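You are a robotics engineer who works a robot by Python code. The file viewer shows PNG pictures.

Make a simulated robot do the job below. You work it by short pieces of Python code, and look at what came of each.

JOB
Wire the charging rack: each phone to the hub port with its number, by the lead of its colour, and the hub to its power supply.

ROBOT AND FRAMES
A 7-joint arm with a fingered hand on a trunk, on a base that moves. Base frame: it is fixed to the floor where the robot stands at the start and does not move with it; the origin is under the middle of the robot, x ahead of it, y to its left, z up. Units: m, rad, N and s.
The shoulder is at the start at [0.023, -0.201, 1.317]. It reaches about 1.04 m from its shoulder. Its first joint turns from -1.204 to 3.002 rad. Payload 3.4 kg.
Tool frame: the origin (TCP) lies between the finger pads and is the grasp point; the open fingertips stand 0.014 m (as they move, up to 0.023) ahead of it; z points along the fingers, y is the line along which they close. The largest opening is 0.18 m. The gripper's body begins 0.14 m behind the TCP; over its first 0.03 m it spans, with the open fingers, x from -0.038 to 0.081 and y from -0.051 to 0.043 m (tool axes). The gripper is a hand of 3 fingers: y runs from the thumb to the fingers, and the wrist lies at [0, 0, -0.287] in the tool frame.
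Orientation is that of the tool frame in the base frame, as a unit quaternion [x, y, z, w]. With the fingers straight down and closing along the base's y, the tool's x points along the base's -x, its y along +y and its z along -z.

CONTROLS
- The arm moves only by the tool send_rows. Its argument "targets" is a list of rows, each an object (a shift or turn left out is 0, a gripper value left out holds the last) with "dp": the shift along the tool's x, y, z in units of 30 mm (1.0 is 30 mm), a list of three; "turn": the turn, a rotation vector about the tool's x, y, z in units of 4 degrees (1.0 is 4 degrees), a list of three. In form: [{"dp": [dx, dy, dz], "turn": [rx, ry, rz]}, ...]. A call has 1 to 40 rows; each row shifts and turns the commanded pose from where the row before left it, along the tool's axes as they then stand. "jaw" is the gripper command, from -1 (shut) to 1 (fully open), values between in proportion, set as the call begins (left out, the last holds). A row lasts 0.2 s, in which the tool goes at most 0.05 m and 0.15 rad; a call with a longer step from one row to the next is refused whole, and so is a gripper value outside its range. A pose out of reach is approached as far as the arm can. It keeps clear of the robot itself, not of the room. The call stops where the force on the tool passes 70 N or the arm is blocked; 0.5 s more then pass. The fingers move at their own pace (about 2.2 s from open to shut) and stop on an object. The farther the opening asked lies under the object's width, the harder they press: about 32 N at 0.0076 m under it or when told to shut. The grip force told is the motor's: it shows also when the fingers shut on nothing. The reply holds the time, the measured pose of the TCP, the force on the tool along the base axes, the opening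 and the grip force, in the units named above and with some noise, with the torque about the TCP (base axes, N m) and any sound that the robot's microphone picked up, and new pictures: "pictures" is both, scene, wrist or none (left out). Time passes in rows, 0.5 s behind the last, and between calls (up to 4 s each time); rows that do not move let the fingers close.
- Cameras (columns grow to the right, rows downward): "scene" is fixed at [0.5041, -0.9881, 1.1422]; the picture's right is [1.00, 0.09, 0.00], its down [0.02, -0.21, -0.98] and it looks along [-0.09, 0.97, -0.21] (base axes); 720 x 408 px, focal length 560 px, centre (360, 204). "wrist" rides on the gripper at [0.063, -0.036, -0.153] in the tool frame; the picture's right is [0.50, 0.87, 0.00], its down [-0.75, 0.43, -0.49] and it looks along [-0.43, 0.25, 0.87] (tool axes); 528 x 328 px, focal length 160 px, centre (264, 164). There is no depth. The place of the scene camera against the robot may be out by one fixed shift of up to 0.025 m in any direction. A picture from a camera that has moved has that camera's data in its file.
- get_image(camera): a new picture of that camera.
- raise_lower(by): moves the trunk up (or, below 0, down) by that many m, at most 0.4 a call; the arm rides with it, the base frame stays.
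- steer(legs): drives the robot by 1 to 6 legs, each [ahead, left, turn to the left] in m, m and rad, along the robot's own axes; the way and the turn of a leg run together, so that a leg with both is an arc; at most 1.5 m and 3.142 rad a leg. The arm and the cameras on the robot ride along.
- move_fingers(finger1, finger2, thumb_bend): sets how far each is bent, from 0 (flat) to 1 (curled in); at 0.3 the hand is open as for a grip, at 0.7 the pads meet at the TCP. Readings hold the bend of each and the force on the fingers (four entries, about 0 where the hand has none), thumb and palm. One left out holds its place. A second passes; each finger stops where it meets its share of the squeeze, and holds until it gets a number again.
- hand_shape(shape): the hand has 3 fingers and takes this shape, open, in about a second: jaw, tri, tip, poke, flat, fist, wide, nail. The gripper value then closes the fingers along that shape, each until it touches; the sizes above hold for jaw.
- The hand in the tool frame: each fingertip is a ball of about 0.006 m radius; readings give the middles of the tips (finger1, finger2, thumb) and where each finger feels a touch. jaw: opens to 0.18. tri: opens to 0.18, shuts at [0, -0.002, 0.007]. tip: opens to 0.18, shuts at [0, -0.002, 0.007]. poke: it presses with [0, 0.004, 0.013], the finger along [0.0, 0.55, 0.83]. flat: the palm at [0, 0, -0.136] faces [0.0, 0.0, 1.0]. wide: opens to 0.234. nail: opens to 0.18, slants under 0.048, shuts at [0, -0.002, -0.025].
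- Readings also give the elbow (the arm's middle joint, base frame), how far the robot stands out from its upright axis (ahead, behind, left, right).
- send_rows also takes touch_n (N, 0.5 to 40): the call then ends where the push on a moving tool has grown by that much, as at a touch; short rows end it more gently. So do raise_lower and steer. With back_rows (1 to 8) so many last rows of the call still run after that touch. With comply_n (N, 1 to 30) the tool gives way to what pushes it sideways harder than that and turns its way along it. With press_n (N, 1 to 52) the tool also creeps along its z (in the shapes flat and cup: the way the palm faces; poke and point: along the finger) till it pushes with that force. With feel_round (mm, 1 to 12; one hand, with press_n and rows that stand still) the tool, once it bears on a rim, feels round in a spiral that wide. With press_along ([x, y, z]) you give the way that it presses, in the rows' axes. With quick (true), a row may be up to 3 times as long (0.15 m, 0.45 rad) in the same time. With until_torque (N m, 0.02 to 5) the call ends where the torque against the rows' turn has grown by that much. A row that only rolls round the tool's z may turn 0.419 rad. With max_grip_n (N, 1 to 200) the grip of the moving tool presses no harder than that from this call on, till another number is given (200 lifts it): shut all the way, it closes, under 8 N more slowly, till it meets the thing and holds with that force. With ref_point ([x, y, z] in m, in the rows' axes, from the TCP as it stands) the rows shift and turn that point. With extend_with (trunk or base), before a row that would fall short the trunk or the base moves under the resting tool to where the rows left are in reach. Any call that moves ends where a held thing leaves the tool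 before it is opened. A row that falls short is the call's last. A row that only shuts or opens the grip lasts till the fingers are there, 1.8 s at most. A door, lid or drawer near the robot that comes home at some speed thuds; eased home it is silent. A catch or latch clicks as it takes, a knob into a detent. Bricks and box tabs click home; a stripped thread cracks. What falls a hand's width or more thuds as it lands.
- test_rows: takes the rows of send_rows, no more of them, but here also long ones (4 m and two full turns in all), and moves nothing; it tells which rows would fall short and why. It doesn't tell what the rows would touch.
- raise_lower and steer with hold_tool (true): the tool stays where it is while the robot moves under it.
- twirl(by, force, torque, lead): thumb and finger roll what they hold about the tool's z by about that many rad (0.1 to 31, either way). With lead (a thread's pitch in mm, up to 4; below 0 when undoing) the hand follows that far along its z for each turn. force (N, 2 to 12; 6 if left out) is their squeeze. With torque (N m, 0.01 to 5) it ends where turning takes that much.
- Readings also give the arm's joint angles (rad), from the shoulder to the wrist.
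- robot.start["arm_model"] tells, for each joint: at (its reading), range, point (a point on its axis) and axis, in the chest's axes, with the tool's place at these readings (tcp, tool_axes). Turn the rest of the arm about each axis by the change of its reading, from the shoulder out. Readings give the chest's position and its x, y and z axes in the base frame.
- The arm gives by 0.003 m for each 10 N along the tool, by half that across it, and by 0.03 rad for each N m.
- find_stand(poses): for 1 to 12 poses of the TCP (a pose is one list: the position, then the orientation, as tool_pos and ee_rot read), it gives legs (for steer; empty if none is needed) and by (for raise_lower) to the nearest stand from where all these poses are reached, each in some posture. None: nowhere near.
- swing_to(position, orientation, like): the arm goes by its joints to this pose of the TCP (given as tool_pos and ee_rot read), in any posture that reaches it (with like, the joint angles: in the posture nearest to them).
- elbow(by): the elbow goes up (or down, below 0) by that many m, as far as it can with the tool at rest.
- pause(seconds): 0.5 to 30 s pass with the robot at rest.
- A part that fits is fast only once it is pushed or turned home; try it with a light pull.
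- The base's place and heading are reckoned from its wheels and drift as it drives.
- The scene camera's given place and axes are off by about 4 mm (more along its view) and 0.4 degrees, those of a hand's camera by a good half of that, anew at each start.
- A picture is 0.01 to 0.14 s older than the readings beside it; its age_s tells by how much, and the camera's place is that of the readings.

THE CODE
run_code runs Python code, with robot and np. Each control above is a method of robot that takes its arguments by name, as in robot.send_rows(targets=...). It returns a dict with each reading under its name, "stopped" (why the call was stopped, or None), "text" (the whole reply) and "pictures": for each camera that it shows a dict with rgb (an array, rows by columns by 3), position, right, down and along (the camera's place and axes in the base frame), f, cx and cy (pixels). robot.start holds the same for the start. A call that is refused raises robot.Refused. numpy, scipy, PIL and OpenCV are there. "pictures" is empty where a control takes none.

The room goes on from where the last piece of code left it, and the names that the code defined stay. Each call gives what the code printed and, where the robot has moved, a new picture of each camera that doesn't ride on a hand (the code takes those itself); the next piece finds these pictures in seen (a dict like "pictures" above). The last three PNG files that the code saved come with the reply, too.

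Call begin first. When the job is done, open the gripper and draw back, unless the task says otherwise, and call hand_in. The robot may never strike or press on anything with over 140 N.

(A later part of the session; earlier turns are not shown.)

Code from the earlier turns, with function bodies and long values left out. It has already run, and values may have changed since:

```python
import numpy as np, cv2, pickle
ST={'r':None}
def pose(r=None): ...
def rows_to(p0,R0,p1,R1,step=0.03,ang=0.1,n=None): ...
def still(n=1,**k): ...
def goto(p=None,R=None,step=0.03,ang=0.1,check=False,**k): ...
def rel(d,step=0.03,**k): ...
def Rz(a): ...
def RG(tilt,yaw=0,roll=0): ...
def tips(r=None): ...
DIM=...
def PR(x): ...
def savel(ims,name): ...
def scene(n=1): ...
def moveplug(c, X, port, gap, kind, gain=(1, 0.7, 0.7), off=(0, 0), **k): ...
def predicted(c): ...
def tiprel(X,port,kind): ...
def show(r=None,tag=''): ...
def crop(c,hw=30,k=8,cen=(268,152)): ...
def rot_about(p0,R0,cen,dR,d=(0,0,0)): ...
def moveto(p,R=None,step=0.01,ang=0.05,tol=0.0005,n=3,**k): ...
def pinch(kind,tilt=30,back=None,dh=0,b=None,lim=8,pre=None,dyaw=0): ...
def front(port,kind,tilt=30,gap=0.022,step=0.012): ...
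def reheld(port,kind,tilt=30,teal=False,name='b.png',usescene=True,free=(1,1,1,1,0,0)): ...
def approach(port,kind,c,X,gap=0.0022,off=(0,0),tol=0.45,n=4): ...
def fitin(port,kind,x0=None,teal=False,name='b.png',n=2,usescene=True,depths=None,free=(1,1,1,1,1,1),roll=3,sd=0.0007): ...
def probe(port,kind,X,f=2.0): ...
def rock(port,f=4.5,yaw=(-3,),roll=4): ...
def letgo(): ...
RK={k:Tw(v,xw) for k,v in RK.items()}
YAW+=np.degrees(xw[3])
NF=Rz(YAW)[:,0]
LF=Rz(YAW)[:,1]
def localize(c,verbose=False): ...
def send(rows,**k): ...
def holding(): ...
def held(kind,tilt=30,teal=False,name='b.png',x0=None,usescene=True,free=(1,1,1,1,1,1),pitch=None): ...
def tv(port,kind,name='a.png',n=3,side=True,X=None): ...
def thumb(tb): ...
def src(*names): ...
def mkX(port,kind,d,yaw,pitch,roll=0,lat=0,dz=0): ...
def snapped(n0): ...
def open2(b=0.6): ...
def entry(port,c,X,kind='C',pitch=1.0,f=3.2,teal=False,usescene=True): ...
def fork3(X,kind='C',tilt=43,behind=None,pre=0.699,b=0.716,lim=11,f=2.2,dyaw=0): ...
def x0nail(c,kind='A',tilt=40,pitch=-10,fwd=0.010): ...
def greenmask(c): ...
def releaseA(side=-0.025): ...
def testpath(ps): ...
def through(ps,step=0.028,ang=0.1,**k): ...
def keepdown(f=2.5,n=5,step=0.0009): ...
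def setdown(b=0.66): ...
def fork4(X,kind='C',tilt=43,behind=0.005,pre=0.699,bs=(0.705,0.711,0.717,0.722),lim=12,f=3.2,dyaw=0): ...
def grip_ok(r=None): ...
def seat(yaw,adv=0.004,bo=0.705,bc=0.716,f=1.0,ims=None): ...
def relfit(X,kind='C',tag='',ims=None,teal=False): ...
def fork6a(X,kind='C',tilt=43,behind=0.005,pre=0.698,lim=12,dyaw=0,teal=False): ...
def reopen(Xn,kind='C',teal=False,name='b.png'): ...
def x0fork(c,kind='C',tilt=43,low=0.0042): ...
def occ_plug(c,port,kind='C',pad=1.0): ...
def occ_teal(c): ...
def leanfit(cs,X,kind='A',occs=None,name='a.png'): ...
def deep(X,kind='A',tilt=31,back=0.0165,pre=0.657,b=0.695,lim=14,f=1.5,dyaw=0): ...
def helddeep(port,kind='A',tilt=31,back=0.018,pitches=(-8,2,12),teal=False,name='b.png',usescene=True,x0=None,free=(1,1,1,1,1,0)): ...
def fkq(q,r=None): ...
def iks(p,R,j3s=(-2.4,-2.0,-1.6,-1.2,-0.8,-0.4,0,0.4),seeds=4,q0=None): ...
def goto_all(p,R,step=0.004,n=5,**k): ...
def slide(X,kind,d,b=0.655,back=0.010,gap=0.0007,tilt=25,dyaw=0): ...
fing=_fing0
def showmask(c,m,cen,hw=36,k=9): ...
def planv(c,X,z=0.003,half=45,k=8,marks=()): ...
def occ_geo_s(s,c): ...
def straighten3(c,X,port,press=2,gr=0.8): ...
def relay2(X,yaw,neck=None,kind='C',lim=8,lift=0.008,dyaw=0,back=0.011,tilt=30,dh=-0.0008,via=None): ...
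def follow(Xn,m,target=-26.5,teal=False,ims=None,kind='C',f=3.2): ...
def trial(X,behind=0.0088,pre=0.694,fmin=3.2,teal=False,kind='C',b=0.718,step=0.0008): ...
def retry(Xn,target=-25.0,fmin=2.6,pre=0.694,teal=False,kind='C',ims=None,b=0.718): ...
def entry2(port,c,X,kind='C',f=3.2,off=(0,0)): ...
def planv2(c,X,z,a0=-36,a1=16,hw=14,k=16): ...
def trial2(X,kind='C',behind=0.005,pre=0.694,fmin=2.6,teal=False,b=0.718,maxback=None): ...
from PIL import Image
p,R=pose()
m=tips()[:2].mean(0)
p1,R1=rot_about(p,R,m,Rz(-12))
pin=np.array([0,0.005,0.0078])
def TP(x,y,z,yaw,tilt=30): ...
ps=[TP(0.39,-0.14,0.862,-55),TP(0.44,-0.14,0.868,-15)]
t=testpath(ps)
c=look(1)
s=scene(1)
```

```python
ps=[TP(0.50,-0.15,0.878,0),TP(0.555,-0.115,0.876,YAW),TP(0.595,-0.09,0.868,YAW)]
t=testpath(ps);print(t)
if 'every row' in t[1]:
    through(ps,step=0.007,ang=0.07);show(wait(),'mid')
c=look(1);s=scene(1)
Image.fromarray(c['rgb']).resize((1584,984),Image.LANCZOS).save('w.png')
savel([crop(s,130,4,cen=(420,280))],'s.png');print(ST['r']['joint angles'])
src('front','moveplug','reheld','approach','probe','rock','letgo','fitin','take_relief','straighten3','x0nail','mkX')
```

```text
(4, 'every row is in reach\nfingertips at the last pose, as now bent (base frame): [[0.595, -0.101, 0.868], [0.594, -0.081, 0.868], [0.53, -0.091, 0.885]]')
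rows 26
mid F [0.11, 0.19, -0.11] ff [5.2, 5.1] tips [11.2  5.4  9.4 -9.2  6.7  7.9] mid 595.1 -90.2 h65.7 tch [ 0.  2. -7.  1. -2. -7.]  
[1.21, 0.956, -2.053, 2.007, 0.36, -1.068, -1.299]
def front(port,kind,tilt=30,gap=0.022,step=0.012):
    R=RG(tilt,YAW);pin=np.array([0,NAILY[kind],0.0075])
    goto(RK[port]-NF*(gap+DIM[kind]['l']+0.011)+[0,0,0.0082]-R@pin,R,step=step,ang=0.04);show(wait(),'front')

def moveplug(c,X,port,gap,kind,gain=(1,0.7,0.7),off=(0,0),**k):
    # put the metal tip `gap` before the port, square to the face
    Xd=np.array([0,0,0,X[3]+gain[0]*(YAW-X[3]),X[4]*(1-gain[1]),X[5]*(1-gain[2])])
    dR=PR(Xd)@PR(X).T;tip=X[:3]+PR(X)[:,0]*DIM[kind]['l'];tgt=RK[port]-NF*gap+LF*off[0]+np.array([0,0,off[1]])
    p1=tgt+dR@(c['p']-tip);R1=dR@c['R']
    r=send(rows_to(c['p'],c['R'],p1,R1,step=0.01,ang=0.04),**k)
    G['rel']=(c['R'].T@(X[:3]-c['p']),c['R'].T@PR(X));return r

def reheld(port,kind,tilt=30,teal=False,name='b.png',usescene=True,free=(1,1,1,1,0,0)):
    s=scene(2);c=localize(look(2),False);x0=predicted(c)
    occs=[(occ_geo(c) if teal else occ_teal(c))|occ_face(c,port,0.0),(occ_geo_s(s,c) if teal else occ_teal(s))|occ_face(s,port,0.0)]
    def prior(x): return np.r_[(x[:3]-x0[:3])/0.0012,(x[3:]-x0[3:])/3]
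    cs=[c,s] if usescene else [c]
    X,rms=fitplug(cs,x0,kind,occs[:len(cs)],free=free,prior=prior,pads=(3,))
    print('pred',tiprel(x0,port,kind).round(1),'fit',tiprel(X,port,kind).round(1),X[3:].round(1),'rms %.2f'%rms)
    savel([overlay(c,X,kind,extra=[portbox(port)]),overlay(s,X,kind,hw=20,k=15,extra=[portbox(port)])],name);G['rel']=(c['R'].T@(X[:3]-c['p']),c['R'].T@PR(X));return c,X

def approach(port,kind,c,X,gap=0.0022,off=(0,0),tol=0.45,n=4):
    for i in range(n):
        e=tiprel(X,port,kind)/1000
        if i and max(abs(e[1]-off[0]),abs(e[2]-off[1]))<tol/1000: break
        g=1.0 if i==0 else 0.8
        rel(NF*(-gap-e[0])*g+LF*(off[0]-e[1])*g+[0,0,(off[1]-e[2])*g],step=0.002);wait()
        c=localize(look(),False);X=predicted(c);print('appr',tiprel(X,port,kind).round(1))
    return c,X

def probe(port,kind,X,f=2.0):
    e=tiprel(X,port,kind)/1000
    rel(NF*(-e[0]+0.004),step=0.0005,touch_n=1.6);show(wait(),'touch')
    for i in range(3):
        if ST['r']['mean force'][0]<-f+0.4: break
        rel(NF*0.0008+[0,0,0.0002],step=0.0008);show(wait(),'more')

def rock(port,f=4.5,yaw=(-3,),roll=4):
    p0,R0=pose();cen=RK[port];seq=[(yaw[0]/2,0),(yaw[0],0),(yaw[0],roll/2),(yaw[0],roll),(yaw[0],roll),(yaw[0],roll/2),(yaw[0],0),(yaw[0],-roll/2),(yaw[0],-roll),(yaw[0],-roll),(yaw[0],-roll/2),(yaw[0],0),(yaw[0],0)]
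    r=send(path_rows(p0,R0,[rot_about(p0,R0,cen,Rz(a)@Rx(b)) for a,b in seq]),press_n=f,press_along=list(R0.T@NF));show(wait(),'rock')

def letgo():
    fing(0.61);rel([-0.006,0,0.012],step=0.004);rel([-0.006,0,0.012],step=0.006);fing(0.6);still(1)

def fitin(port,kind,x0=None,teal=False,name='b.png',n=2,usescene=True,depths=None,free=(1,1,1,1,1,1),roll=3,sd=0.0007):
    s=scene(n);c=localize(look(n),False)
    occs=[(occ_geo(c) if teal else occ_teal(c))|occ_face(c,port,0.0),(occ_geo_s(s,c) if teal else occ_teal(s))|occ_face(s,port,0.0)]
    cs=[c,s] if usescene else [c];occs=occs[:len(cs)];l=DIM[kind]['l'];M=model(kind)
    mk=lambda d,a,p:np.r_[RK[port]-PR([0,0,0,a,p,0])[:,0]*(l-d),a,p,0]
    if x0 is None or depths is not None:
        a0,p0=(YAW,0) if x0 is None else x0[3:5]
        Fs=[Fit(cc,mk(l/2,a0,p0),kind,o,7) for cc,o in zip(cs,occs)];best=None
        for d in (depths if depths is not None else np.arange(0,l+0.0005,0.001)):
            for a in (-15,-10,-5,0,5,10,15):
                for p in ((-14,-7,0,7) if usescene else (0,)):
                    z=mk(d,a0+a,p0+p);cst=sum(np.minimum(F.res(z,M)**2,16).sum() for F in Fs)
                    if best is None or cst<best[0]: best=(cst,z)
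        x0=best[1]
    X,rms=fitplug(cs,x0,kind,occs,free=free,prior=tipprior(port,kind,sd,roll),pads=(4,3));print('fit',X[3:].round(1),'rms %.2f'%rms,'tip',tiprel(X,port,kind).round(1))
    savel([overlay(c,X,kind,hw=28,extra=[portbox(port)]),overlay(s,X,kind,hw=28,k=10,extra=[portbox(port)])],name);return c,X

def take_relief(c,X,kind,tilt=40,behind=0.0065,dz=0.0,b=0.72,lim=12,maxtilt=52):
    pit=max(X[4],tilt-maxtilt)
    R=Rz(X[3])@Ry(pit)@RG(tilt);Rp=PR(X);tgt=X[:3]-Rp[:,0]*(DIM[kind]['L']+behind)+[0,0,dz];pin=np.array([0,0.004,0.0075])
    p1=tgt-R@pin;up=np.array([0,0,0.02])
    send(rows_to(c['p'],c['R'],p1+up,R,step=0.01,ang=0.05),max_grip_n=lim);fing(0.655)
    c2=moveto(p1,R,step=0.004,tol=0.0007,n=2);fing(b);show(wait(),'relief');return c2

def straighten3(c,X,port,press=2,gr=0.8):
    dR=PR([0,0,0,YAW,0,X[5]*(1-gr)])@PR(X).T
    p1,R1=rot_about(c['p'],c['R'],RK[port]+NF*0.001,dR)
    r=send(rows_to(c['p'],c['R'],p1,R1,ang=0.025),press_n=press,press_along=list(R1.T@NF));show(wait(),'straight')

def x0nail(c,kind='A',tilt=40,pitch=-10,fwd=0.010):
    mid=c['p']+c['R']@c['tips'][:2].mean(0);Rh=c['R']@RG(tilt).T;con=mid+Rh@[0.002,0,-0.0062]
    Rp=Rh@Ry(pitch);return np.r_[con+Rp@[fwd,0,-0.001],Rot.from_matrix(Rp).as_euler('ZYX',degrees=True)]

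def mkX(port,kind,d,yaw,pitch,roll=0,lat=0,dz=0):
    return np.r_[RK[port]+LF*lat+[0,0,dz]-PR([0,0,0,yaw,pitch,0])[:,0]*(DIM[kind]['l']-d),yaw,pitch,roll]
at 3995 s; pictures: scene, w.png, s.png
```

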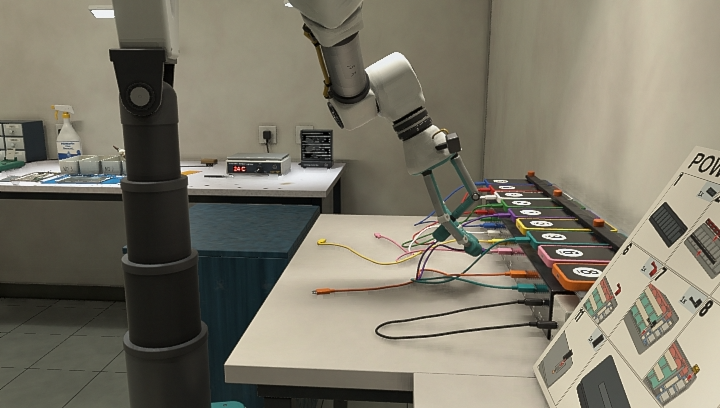

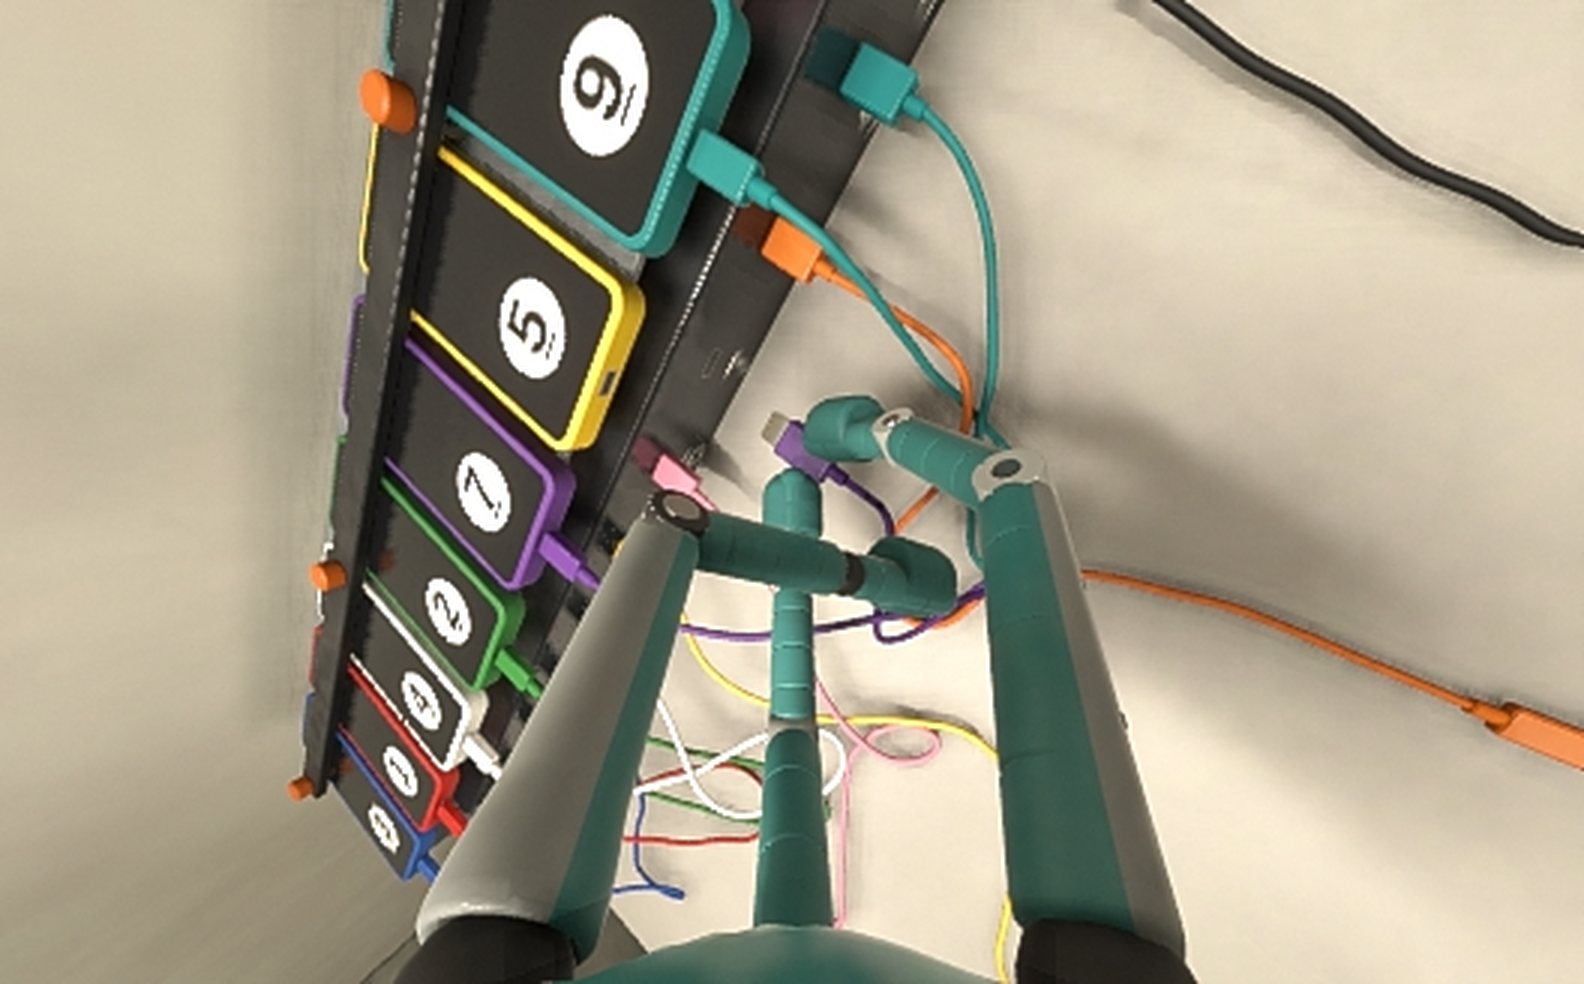

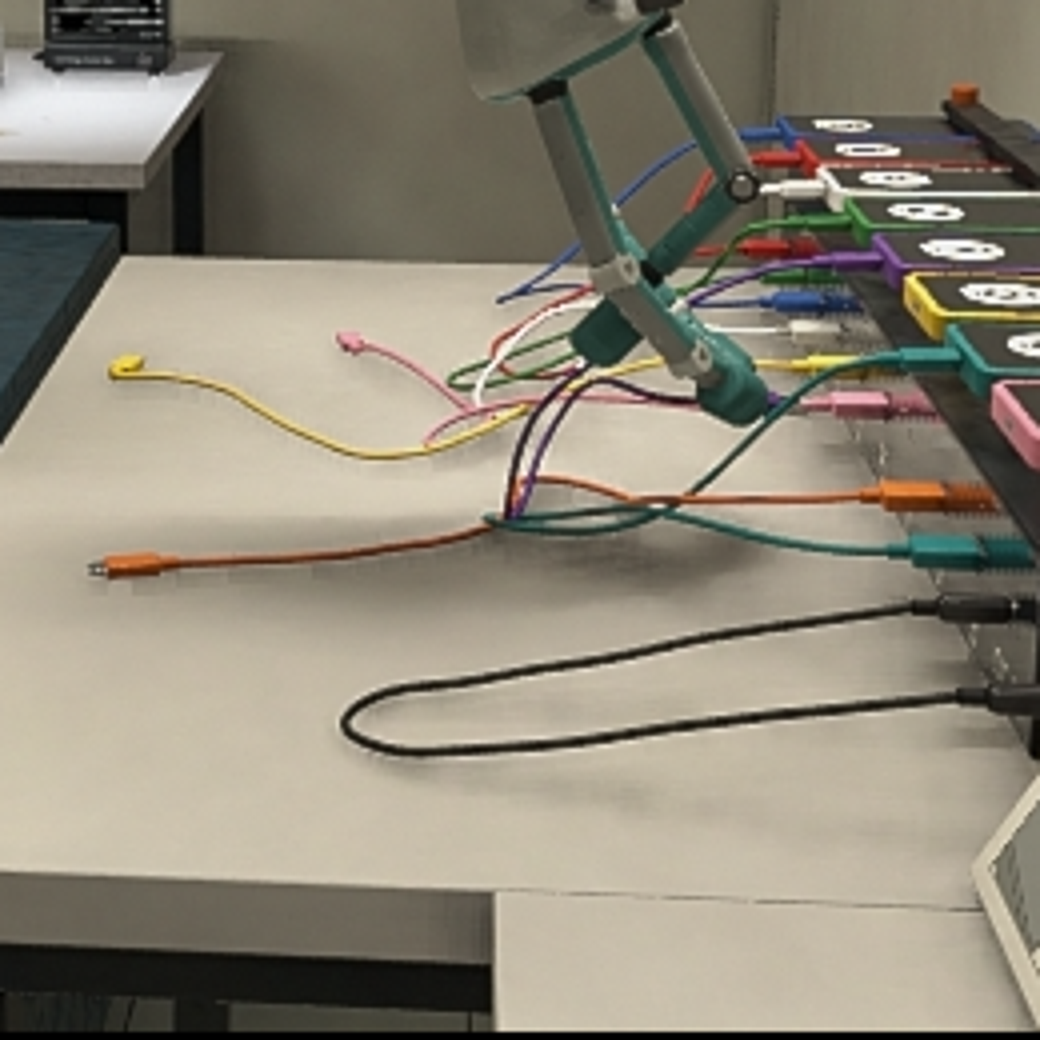

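```python
port='p7'
front(port,'A',step=0.007);holding()
c=localize(look(2)); c,X=held('A',tilt=30,x0=x0nail(c,tilt=30))
print(tiprel(X,port,'A'))
```

```text
front F [-0.16, -0.1, -0.32] ff [5.3, 5.2] tips [11.2  5.4  9.4 -9.2  6.7  7.9] mid 622.4 -89.4 h47.4 tch [ 1.  2. -6.  2. -2. -7.]  
held [ 0.6384 -0.0884  0.8404  2.6937  1.6781 -0.0397] rel ang [ 1.6  1.6 -0.1] guess [6.2 0.  1.5] rms 0.46 pinch in plug [-15.2  -0.4   8.5]
[-18.5545  -0.5078  -0.7194]
at 3997 s; pictures: scene, b.png
```

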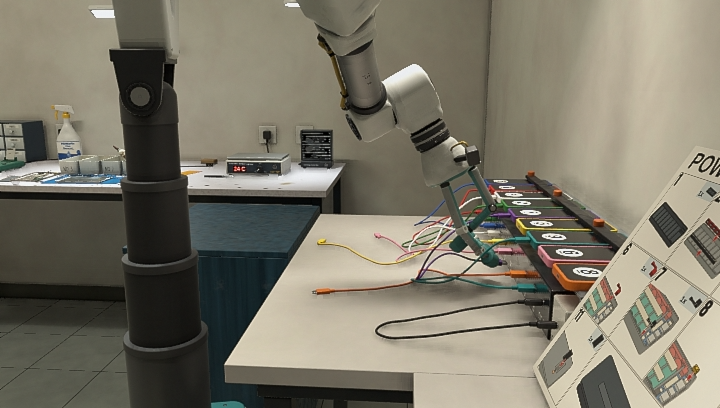

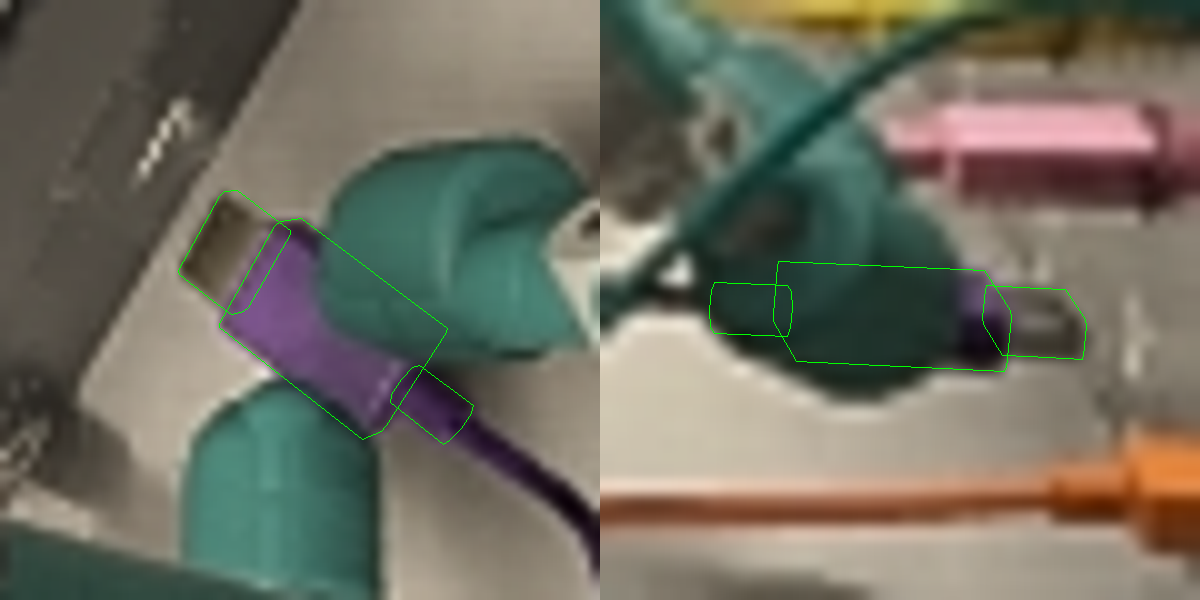

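```python
moveplug(c,X,port,0.008,'A',gain=(1,1,1));wait()
c,X=reheld(port,'A',free=(1,1,1,1,1,1))
```

```text
pred [-7.4  0.1  0.2] fit [-7.2  0.4 -0.2] [ 1.9  0.2 -2.3] rms 0.49
at 3999 s; pictures: scene, b.png
```

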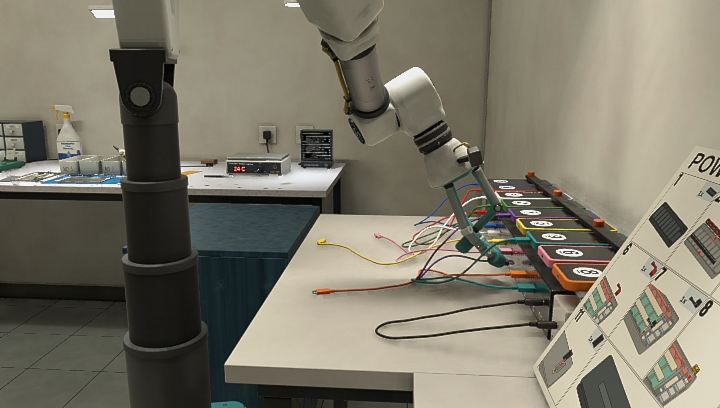

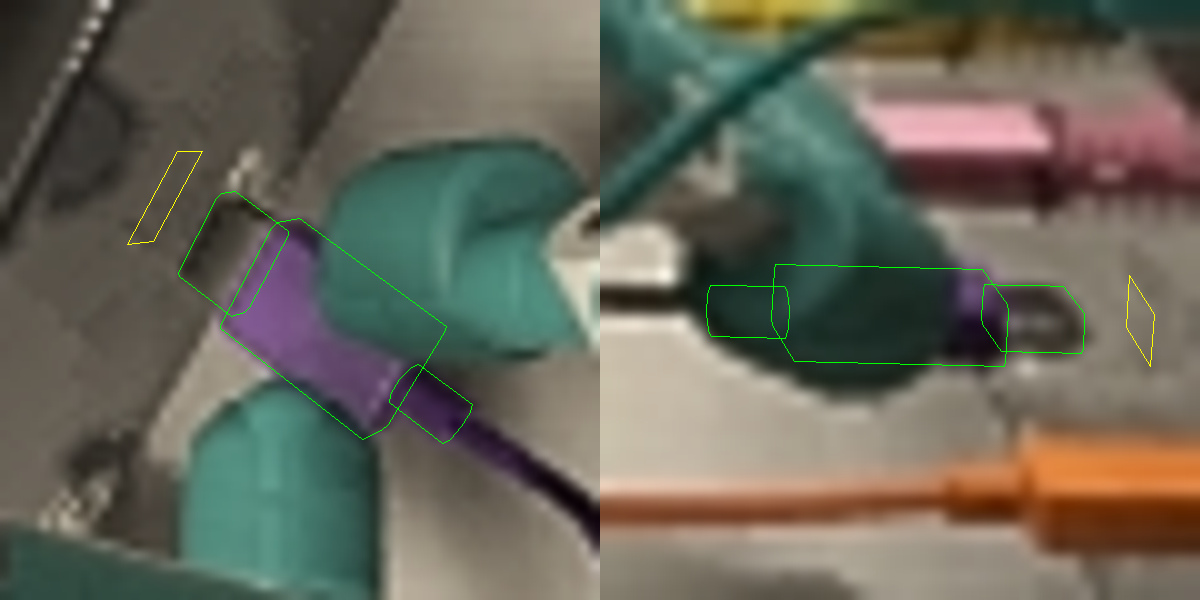

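```python
c,X=approach(port,'A',c,X,tol=0.6)
probe(port,'A',X,2.0)
c=tv(port,'A');print(tiprel(predicted(c),port,'A').round(1))
```

```text
appr [-1.9  0.2 -0.4]
touch F [0.64, -0.27, -0.42] ff [5.3, 5.0] tips [11.2  5.4  9.4 -9.1  7.4  7.4] mid 642.5 -89.9 h48.4 tch [ 0.  2. -6.  1. -1. -7.]  
more F [0.42, 0.23, -0.63] ff [5.4, 5.0] tips [11.2  5.4  9.4 -9.1  7.4  7.4] mid 642.6 -89.8 h48.8 tch [ 1.  3. -6.  2. -2. -7.]  
more F [-1.88, -0.49, 0.66] ff [5.7, 5.3] tips [11.6  5.7  9.1 -9.1  7.4  7.4] mid 643.3 -89.8 h47.5 tch [ 0.  2. -7.  1. -2. -8.]  
[ 2.5 -0.6  0.1]
at 4005 s; pictures: scene, a.png
```

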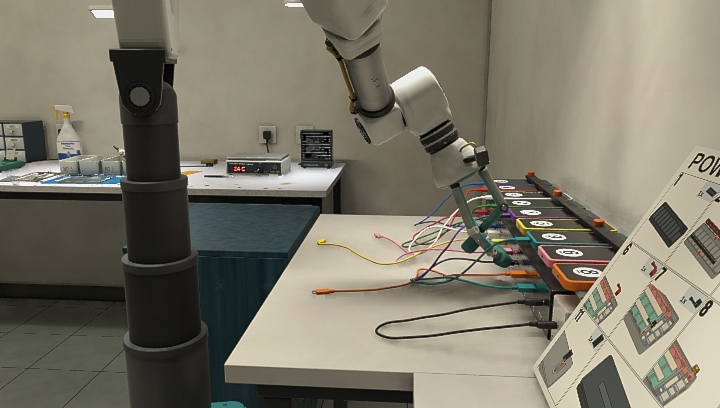

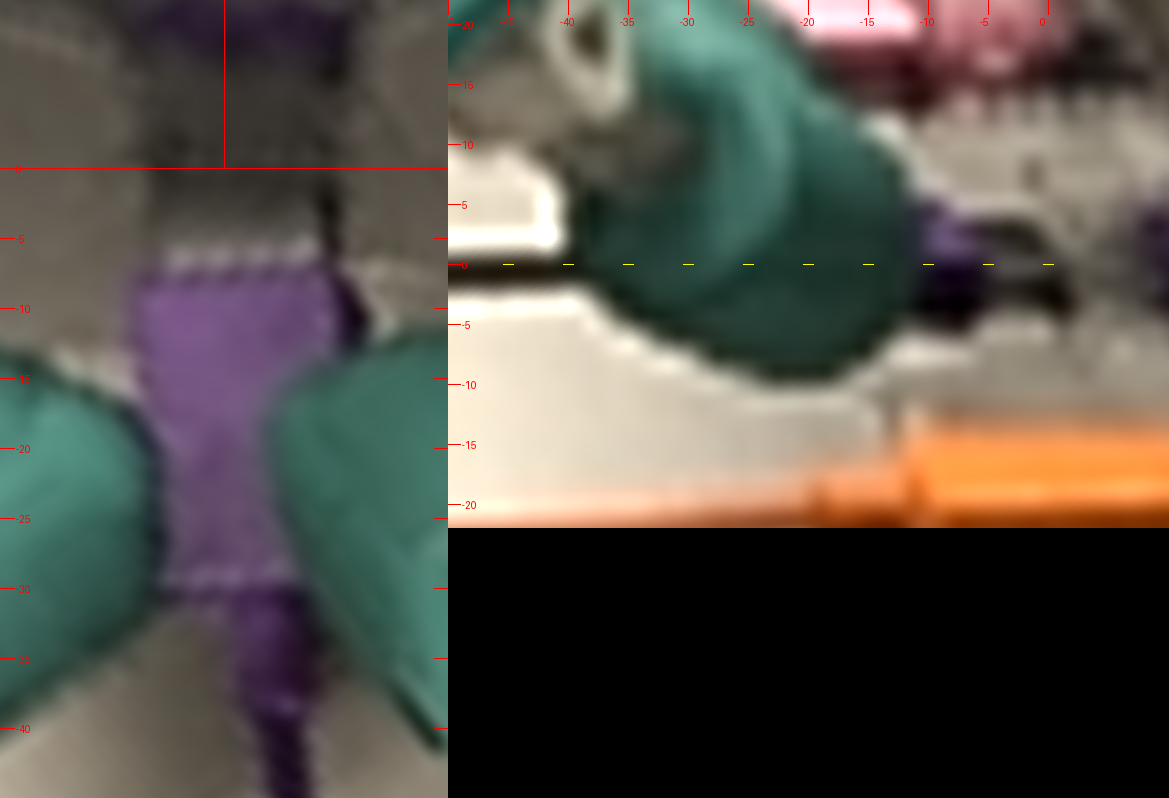

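```python
rock(port,f=2.5,yaw=(-1.5,),roll=4)
c=tv(port,'A');print(tiprel(predicted(c),port,'A').round(1))
```

```text
rock F [-1.61, -0.46, 0.3] ff [5.4, 5.1] tips [11.3  6.3  8.8 -8.9  8.4  8.4] mid 644.4 -90.2 h47.5 tch [ 1.  3. -6. -0. -3. -6.]  
[ 3.6 -1.2  0.1]
at 4009 s; pictures: scene, a.png
```

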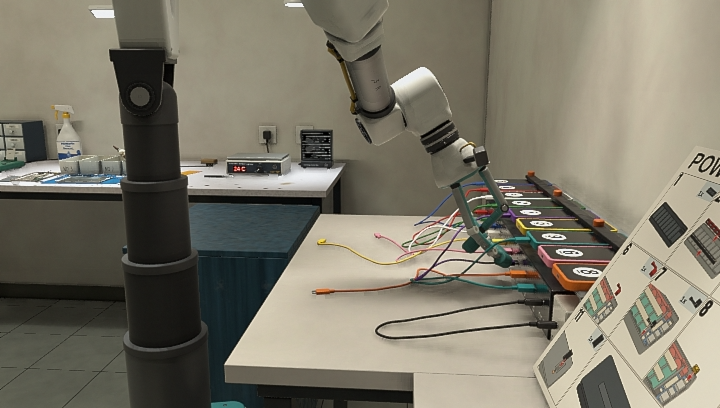

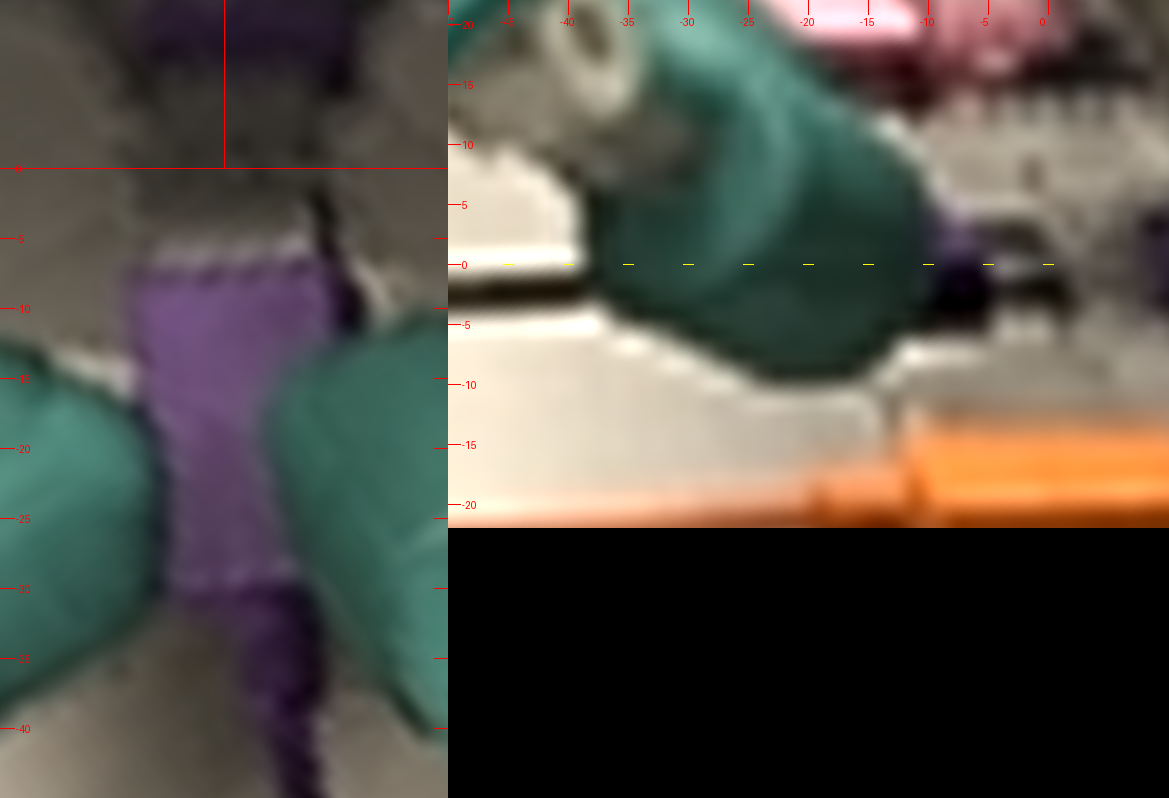

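```python
rel(LF*0.0015+NF*0.0004,step=0.0008);show(wait(),'sq')
c=tv(port,'A',name='c.png')
letgo()
goto(pose()[0],RG(35,YAW));still(1)
c,X=fitin(port,'A',mkX(port,'A',0.0016,1,-6),depths=np.arange(0.0005,0.003,0.0005))
s=scene(1);savel([crop(s,90,6,cen=(470,260))],'s.png')
```

```text
sq F [-3.02, -1.45, 0.41] ff [5.9, 4.8] tips [11.3  6.3  8.8 -8.9  8.4  8.4] mid 643.3 -88.1 h47.3 tch [ 1.  2. -7.  1. -4. -5.]  
fit [19.5 -7.9 -1.7] rms 0.50 tip [ 1.5  0.1 -0. ]
at 4015 s; pictures: scene, c.png, b.png, s.png
```

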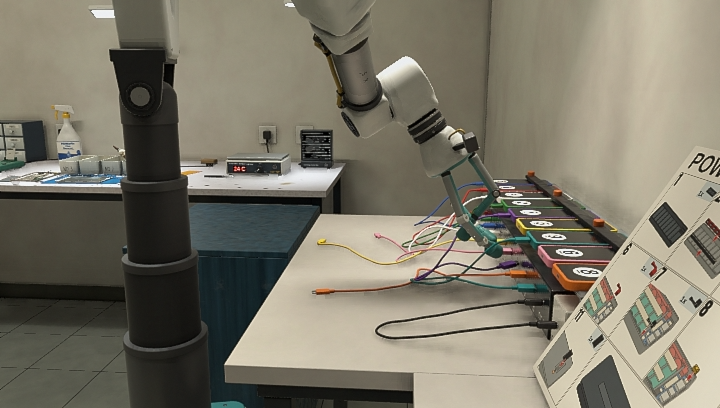

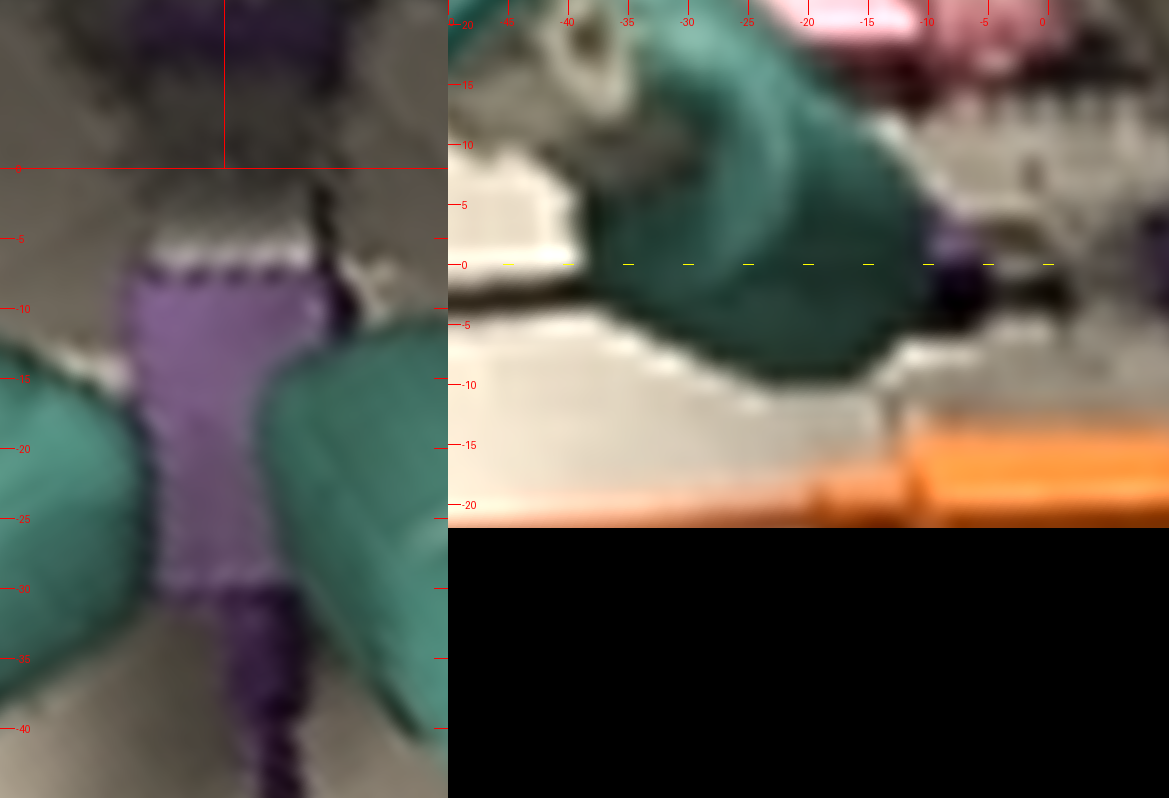

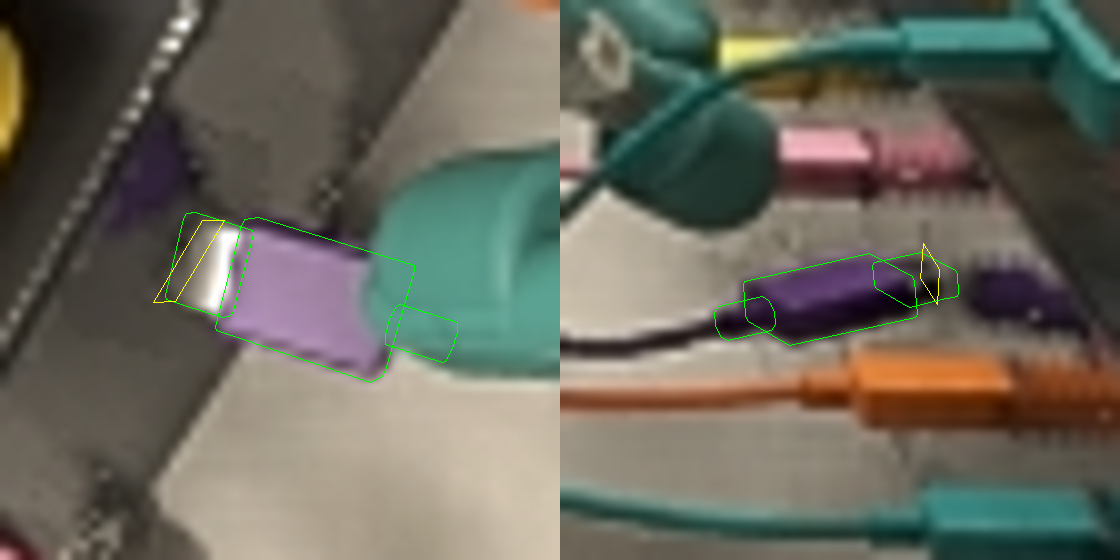

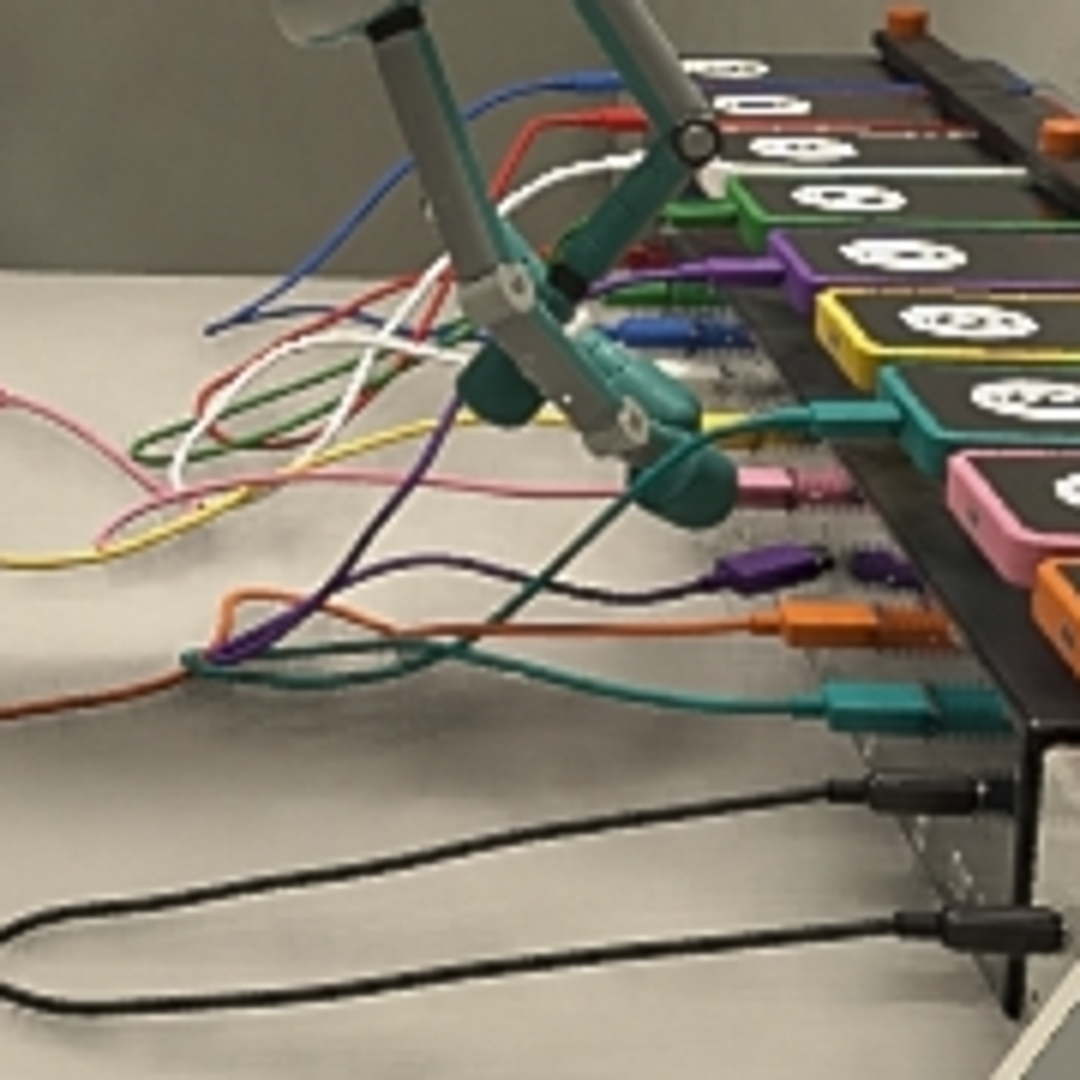

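```python
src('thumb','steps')
rel([-0.015,0,0.05],step=0.012);thumb(0.0)
print(tips())
R=Rz(8)@RG(47);pin=np.array([0,0.004,0.0075]);tgt=X[:3]-PR(X)[:,0]*(DIM['A']['L']+0.0065)
goto(tgt-R@pin+[-0.012,0,0.032],R,step=0.01,ang=0.05);still(1)
print(tips())
c,X=fitin(port,'A',X)
s=scene(1);savel([crop(s,90,6,cen=(470,240))],'s.png')
```

```text
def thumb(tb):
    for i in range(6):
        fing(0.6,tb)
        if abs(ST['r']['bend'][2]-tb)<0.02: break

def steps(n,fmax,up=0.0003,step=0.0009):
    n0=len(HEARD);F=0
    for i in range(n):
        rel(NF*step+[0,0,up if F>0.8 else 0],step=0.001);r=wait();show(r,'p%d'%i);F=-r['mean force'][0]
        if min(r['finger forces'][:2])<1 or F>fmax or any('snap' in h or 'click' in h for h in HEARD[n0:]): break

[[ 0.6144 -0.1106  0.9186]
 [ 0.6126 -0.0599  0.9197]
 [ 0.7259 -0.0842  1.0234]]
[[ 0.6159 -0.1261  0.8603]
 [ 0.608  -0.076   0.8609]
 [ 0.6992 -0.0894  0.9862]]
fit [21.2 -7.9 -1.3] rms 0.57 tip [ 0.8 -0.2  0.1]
at 4026 s; pictures: scene, b.png, s.png
```

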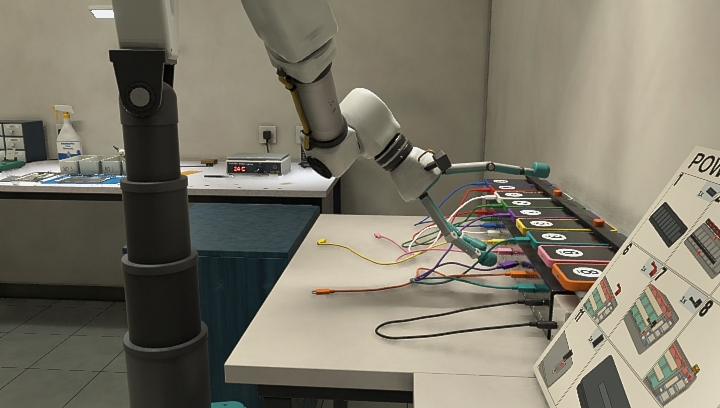

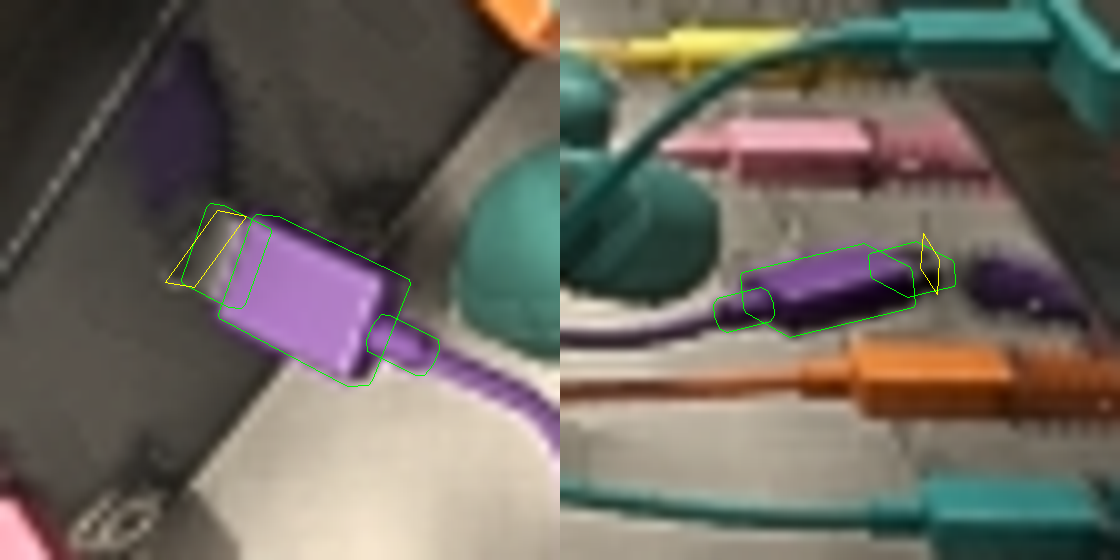

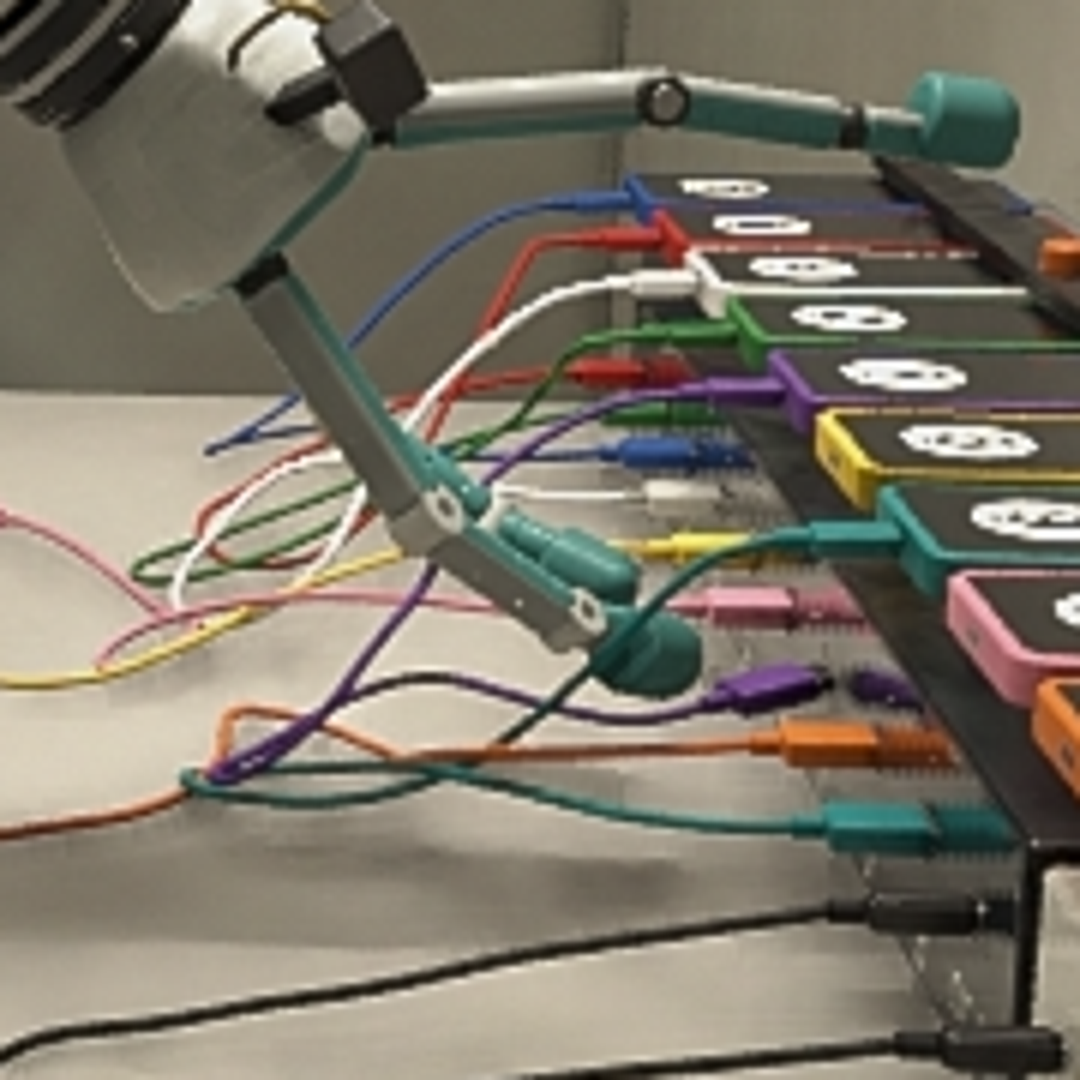

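```python
R=Rz(12)@RG(47);Rp=PR(X);tgt=X[:3]-Rp[:,0]*(DIM['A']['L']+0.0068)+[0,0,-0.001];p1=tgt-R@pin
fing(0.655)
send(rows_to(c['p'],c['R'],p1+[-0.002,0,0.02],R,step=0.008,ang=0.05),max_grip_n=12)
c2=moveto(p1,R,step=0.004,tol=0.0007,n=2);show(wait(),'around')
c3=look(1)
fing(0.72);show(wait(),'relief')
c,X2=fitin(port,'A',X)
savel([crop(c3,30,9)],'c.png')
```

```text
around F [0.3, 0.3, 0.78] ff [0.0, 0.0] tips [ 14.7   8.2   7.1 -15.    9.3   6.9] mid 628.1 -102.0 h28.9 tch [nan nan nan nan nan nan]  
relief F [-2.65, -1.04, -0.01] ff [5.2, 4.5] tips [ 5.7  3.7  5.9 -7.   3.5  5.8] mid 628.1 -101.4 h34.6 tch [ 1.  4.  1.  2. -3. -0.]  
fit [21.2 -6.9 -1.1] rms 0.42 tip [0.7 0.1 0. ]
at 4033 s; pictures: scene, b.png, c.png
```

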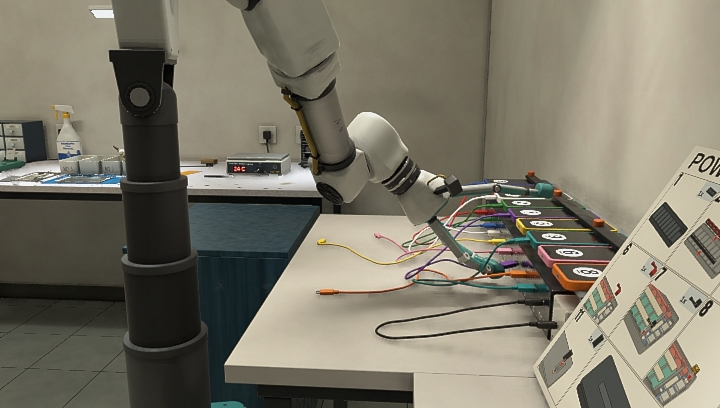

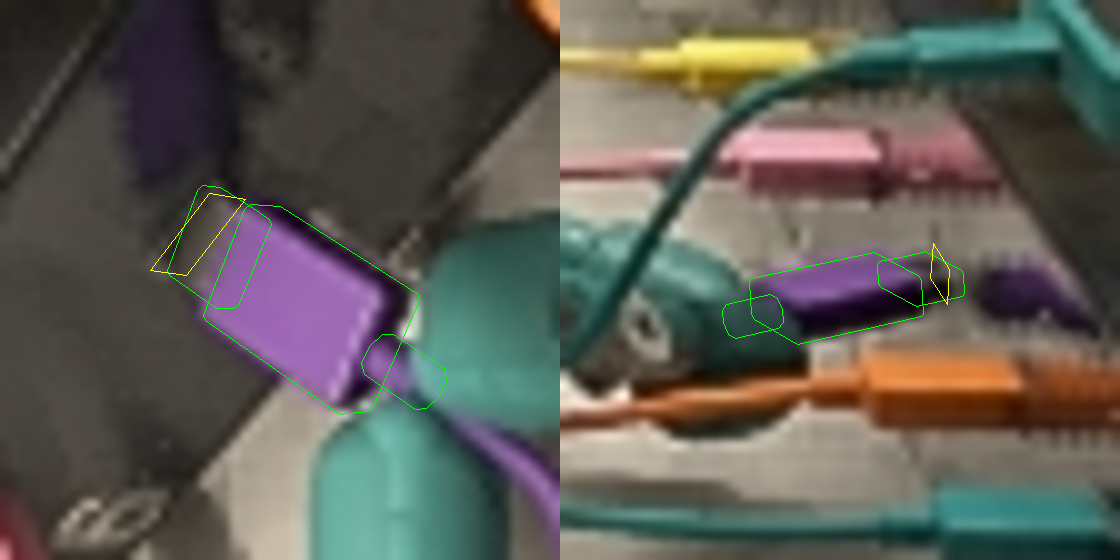

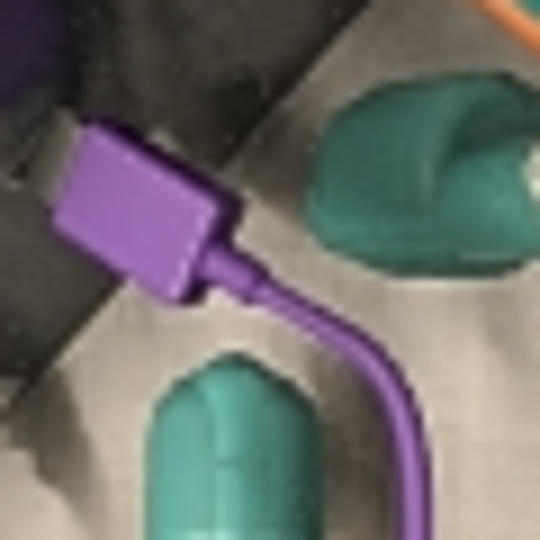

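```python
dR=PR([0,0,0,8,-1,0])@PR(X2).T
p1,R1=rot_about(c['p'],c['R'],RK[port]+NF*0.001,dR)
r=send(rows_to(c['p'],c['R'],p1,R1,ang=0.02),press_n=2.2,press_along=list(R1.T@NF));show(wait(),'straight')
c,X3=fitin(port,'A',mkX(port,'A',0.0014,8,-1))
```

```text
straight F [-1.92, -0.38, -0.63] ff [4.7, 4.3] tips [ 5.7  3.7  5.9 -7.   3.5  5.8] mid 626.4 -91.7 h39.4 tch [ 3.  4. -0.  1. -4. -1.]  
fit [ 8.1 -1.2 -0.1] rms 0.39 tip [0.9 0.5 0.1]
at 4036 s; pictures: scene, b.png
```

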